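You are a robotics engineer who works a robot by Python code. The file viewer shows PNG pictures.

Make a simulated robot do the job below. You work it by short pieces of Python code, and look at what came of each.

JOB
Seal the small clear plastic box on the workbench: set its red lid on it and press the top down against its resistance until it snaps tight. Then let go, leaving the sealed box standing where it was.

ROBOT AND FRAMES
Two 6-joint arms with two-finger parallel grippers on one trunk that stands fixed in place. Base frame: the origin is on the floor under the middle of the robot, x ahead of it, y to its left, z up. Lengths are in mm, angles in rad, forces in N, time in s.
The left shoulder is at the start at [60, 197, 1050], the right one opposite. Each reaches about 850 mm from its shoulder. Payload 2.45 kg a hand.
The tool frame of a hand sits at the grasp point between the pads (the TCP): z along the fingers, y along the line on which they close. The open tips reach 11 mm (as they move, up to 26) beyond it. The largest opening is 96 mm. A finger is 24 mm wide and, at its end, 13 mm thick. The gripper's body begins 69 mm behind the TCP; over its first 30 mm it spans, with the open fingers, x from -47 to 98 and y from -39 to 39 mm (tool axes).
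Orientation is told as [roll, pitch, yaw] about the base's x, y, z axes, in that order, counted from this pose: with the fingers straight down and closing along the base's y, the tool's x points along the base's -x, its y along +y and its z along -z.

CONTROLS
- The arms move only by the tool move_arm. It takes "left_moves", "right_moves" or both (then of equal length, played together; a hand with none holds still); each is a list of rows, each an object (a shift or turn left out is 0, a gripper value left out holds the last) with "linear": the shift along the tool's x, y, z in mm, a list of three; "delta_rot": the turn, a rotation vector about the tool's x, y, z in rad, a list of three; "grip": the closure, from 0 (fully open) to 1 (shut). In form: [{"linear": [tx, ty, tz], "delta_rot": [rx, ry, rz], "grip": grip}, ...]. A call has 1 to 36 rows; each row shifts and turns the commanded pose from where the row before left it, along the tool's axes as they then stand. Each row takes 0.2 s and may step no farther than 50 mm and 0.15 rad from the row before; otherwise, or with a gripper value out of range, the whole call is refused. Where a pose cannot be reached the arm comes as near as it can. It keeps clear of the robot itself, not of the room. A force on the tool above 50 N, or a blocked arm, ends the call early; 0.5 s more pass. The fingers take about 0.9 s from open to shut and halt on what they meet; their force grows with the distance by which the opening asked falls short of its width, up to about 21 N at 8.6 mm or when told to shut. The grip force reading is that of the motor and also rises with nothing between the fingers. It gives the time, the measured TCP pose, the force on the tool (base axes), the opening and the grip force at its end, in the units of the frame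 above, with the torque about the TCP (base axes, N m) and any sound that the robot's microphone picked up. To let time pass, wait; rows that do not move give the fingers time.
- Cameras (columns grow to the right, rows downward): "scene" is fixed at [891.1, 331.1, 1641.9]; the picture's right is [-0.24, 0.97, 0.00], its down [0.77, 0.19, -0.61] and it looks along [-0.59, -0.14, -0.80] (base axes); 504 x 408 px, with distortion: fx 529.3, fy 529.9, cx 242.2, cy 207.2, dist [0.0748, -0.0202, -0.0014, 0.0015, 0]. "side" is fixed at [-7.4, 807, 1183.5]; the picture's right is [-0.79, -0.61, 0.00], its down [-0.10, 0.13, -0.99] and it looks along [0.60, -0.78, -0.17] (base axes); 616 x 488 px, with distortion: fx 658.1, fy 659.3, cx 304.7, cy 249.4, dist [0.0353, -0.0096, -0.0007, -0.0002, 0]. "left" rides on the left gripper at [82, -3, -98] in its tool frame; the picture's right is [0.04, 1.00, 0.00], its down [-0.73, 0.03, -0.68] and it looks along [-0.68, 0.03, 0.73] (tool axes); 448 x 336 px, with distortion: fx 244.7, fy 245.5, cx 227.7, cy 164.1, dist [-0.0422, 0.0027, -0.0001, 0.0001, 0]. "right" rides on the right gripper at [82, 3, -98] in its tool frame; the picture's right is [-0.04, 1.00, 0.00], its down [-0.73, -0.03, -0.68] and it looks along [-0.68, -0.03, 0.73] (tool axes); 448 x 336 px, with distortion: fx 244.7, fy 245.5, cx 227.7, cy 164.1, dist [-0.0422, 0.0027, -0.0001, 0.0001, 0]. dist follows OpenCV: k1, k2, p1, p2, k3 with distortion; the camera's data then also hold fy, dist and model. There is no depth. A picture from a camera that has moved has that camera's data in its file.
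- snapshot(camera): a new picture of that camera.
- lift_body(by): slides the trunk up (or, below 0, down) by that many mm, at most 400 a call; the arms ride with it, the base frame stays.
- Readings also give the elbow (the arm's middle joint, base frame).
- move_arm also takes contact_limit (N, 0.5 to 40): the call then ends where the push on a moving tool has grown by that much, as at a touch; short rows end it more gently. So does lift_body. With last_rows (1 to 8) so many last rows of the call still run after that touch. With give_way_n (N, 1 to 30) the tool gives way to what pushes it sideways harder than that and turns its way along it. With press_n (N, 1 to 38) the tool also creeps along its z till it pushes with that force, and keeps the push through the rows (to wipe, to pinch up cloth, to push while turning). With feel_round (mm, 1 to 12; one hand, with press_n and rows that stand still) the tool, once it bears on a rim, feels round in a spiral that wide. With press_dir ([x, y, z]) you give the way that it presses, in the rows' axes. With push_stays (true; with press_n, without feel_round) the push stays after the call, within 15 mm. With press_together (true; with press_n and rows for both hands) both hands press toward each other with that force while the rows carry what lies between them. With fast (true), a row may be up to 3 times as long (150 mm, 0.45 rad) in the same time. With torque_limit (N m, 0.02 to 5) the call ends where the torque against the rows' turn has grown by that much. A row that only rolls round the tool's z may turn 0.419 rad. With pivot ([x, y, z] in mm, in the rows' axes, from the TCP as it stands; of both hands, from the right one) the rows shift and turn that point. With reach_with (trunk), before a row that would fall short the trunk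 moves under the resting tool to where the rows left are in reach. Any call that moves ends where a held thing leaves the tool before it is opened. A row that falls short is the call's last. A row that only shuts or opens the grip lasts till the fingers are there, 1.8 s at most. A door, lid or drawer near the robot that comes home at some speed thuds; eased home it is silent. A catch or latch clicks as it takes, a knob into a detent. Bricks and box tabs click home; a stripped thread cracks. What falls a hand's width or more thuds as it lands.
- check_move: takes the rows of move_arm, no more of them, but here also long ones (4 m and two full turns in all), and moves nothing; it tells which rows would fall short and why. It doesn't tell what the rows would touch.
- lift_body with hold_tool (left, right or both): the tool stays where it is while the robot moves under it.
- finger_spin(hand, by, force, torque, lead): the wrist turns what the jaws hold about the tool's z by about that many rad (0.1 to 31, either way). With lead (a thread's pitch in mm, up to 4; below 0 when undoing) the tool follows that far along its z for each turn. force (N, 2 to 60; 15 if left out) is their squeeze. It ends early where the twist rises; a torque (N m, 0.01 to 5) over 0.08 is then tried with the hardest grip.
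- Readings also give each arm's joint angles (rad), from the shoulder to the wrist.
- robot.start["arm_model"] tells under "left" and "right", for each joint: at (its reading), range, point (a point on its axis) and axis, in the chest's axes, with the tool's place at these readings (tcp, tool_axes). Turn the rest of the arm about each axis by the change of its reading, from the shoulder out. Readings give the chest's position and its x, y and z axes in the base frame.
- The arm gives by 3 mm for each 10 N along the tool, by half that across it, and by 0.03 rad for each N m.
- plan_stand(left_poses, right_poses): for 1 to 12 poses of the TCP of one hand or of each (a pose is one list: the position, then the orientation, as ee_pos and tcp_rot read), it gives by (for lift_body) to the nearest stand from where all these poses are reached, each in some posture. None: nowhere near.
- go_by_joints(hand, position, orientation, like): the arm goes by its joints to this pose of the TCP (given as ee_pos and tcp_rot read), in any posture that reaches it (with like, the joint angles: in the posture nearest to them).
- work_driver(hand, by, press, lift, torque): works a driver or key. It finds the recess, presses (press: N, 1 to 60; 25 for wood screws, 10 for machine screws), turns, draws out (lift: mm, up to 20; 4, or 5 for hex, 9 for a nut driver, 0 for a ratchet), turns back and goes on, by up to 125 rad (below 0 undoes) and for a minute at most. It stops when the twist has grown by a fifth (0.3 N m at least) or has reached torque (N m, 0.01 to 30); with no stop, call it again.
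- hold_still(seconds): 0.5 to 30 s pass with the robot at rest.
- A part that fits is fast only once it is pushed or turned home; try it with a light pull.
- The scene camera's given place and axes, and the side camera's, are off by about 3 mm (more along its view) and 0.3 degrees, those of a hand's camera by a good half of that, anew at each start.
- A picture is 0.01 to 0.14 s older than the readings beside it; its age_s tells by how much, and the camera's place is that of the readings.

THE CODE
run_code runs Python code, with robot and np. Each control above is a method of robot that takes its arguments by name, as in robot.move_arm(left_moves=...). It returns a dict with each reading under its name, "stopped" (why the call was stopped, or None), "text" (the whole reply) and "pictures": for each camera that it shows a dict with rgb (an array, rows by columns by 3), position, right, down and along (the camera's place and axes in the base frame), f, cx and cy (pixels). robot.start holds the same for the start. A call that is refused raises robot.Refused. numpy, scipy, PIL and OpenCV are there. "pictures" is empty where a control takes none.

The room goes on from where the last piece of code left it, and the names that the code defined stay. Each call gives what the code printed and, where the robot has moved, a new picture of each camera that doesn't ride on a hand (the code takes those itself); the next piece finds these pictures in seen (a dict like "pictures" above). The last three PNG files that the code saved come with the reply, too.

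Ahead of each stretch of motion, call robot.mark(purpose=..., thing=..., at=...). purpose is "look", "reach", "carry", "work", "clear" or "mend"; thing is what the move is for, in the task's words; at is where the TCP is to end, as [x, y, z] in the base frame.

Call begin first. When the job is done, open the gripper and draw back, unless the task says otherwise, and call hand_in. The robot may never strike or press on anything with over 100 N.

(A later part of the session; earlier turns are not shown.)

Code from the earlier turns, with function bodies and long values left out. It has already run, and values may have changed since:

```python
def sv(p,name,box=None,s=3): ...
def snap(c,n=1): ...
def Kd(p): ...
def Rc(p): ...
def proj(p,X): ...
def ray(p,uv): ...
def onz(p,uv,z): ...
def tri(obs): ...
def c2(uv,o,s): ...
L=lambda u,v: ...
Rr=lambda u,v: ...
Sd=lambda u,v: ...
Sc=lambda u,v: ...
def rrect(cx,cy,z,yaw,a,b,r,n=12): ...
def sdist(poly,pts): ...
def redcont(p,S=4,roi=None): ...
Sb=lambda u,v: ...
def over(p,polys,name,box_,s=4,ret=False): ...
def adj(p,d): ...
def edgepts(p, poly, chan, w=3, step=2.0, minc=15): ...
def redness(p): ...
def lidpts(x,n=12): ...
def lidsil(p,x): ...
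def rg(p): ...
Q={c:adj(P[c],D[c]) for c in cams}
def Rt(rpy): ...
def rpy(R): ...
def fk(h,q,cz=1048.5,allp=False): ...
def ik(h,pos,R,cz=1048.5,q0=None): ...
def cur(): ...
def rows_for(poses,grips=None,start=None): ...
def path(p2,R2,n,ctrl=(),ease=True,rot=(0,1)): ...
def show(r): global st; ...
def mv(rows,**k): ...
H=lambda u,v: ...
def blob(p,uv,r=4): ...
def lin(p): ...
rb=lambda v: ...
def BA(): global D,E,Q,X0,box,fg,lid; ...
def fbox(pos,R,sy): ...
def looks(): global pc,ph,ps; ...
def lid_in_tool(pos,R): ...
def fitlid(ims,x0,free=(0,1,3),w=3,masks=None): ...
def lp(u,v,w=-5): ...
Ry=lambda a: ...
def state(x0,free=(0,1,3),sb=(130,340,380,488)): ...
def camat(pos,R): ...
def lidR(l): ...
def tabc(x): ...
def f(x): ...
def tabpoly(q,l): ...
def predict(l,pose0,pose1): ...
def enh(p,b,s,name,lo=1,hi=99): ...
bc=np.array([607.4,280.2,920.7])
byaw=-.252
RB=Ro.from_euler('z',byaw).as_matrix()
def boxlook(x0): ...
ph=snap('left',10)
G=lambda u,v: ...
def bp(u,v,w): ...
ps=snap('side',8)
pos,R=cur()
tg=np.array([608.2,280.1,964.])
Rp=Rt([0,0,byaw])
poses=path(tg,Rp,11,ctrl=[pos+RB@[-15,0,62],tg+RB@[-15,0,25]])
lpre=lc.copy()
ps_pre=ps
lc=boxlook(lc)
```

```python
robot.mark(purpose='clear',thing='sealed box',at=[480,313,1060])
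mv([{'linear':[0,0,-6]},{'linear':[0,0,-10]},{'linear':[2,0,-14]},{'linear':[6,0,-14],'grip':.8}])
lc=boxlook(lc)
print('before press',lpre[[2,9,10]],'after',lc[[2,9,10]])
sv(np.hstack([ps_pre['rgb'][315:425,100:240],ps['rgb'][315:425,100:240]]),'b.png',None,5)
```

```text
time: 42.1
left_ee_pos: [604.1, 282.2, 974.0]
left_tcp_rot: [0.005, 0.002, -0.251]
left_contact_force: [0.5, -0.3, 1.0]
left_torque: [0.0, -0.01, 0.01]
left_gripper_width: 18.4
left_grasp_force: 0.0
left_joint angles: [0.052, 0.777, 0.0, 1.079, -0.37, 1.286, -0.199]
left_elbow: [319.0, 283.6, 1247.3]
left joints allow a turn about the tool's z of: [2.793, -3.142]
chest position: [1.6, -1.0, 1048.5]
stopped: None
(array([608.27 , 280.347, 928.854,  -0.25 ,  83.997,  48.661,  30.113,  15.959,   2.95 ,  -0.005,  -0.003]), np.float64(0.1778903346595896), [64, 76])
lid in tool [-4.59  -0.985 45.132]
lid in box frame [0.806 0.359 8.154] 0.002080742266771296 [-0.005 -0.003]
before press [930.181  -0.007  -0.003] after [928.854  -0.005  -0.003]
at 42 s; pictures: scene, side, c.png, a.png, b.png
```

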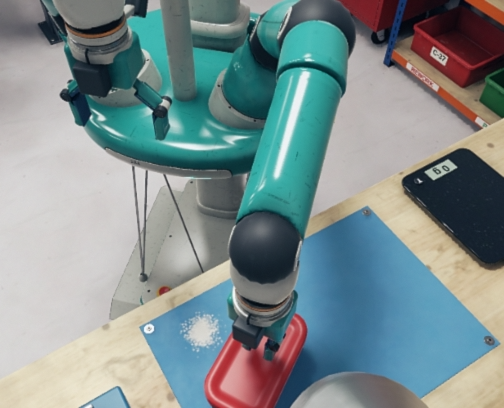

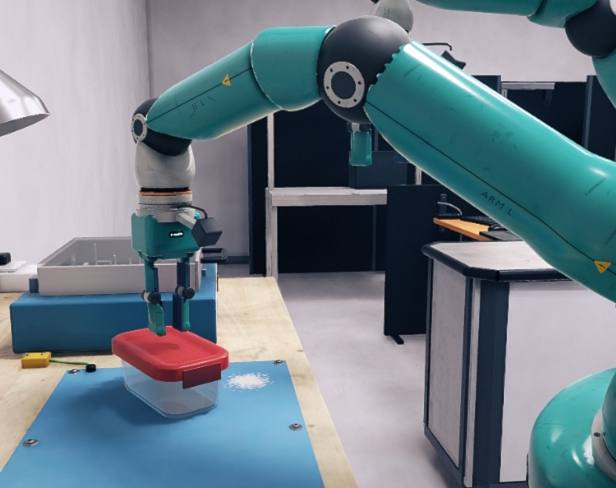

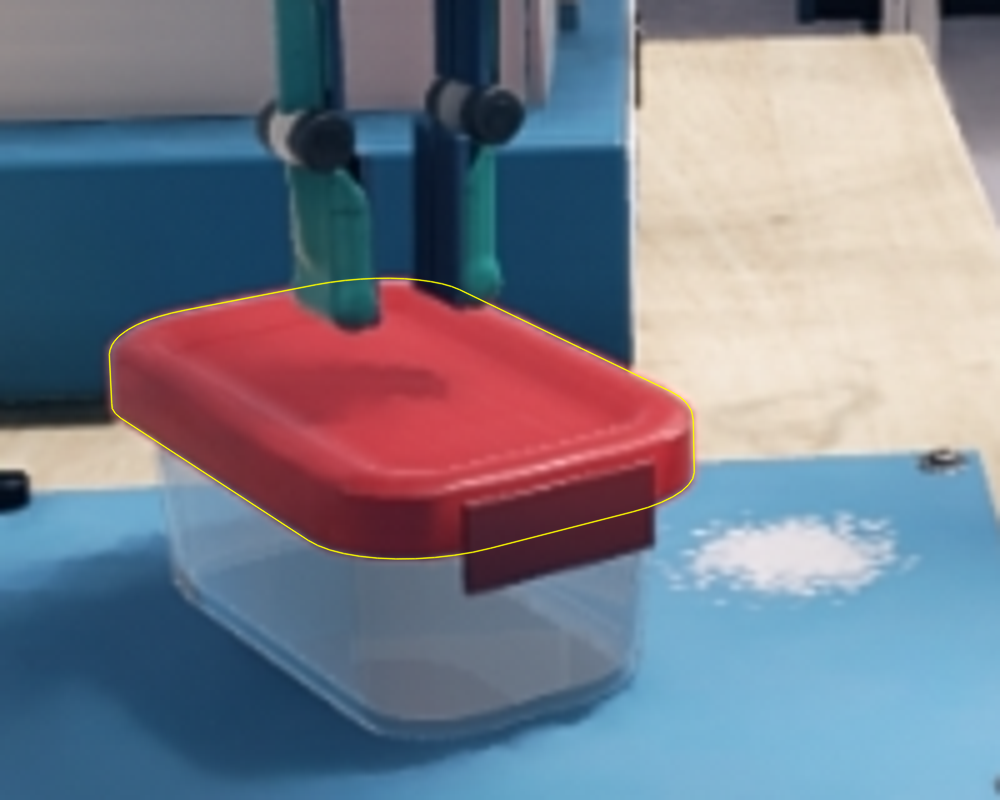

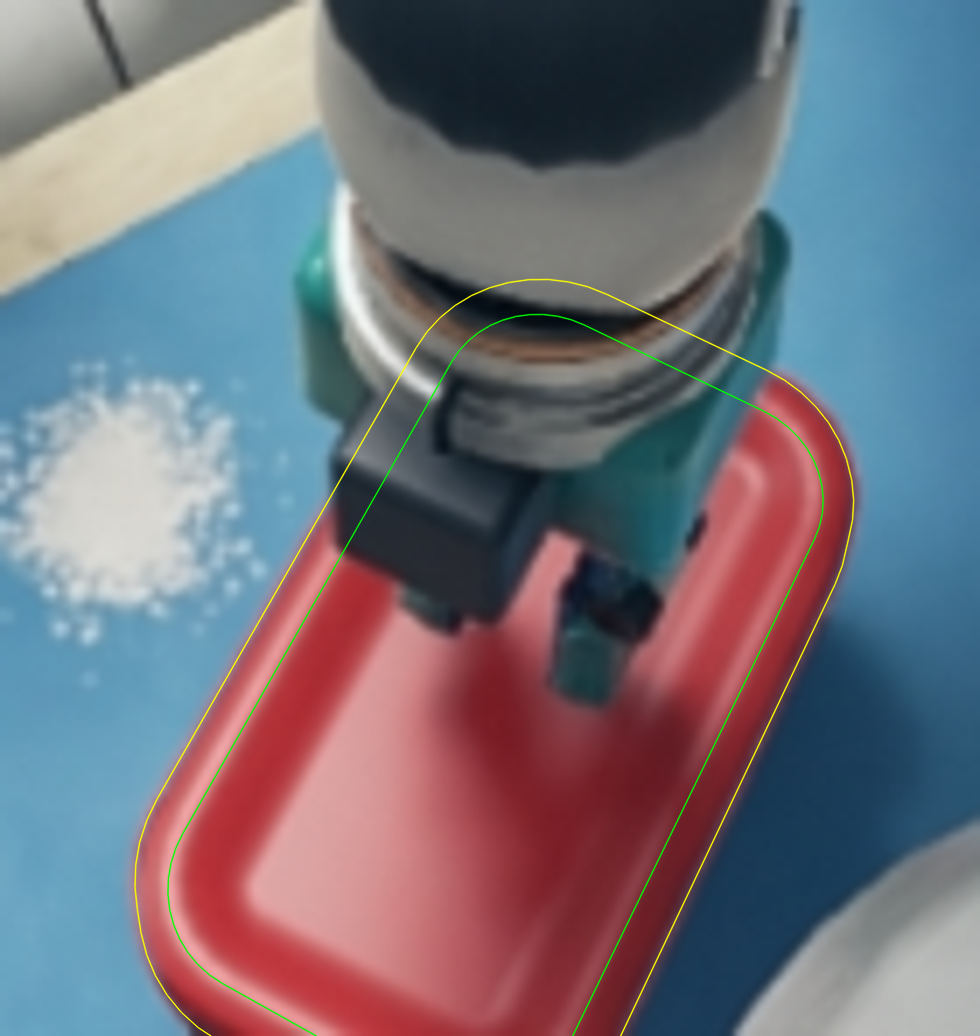

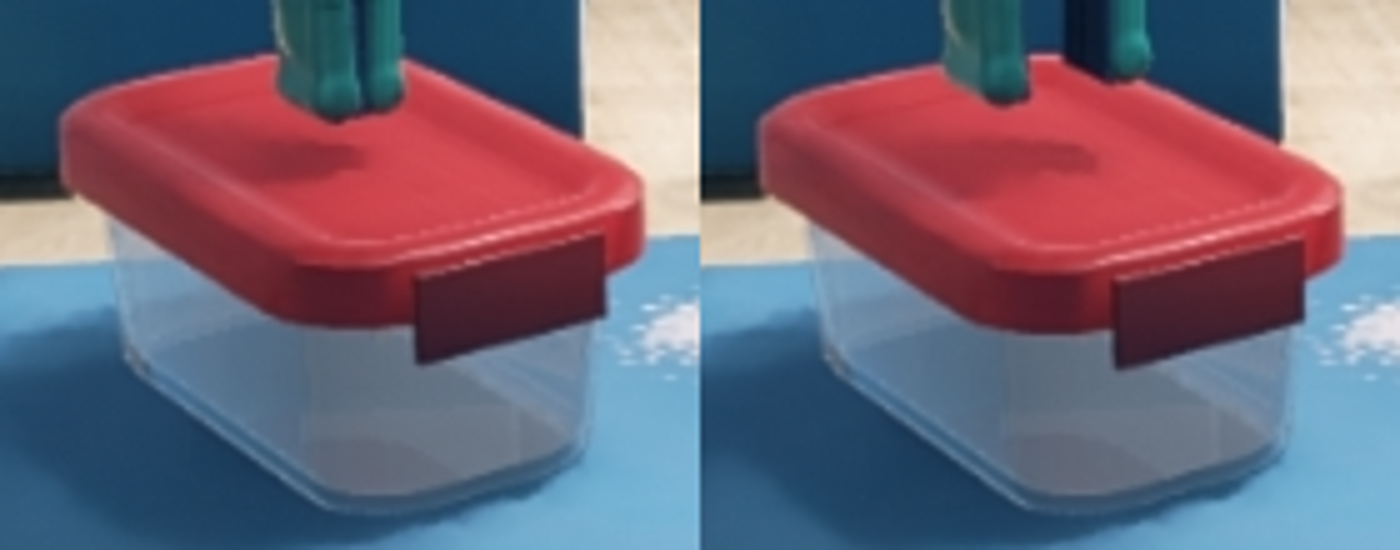

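```python
mv(rows_for(path([480,313,1060],Rp,7),[.6,.4,.2,0,0,0,0]))
lc=boxlook(lc);sv(ph,'b.png',None,2)
```

```text
time: 43.9
left_ee_pos: [476.1, 314.6, 1062.4]
left_tcp_rot: [-0.003, 0.001, -0.251]
left_contact_force: [-0.3, -0.4, -0.3]
left_torque: [-0.03, 0.0, 0.0]
left_gripper_width: 96.2
left_grasp_force: 0.1
left_joint angles: [0.072, 0.304, 0.0, 1.557, -0.363, 1.276, -0.216]
left_elbow: [194.2, 311.7, 1336.7]
left joints allow a turn about the tool's z of: [2.793, -3.142]
chest position: [1.2, -0.9, 1048.6]
stopped: None
(array([607.738, 280.407, 929.016,  -0.25 ,  83.997,  48.661,  30.113,  15.959,   2.95 ,  -0.006,  -0.003]), np.float64(0.1405898775893502), [91, 81])
lid in tool [-136.139   -0.027  133.249]
lid in box frame [0.276 0.284 8.316] 0.0018399361262779745 [-0.006 -0.003]
at 44 s; pictures: scene, side, c.png, a.png, b.png
```

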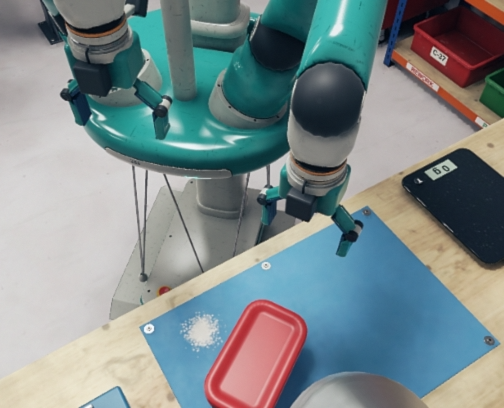

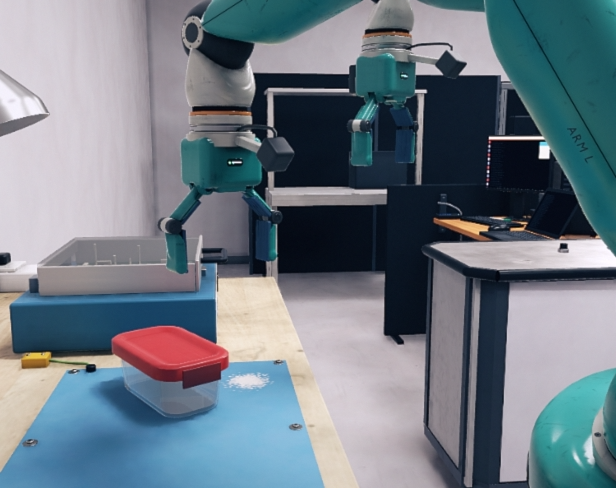

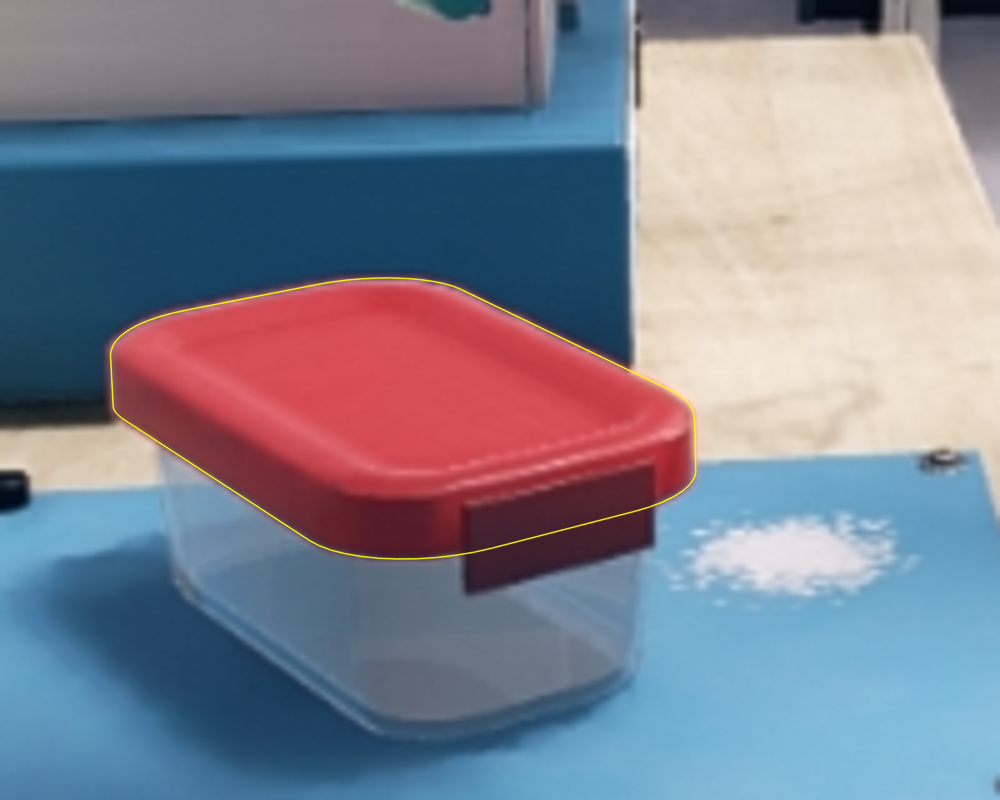

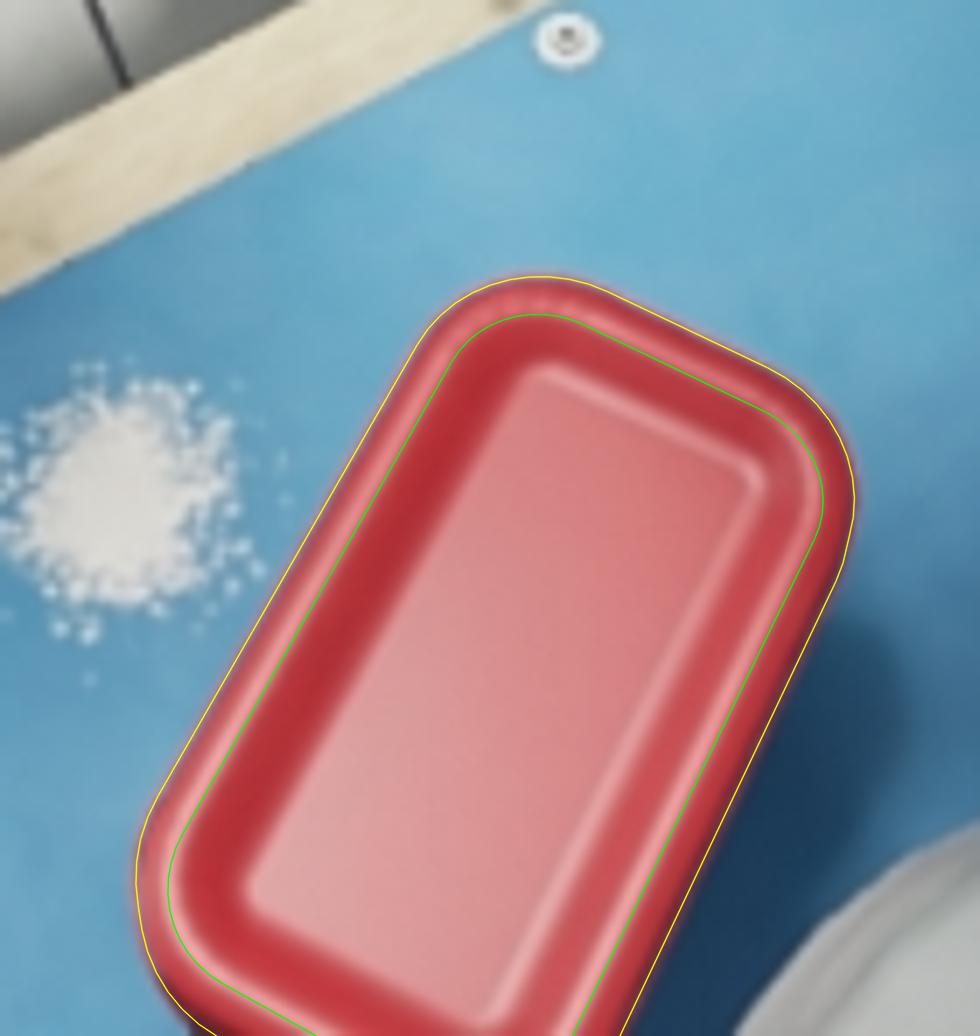

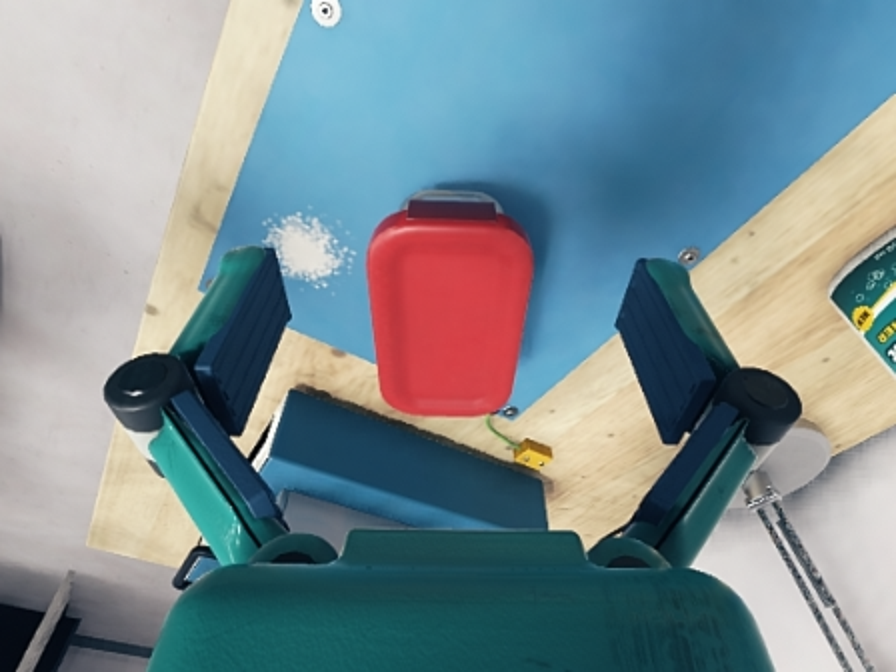

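Request:
hand_in()

```text
Handed in.
```

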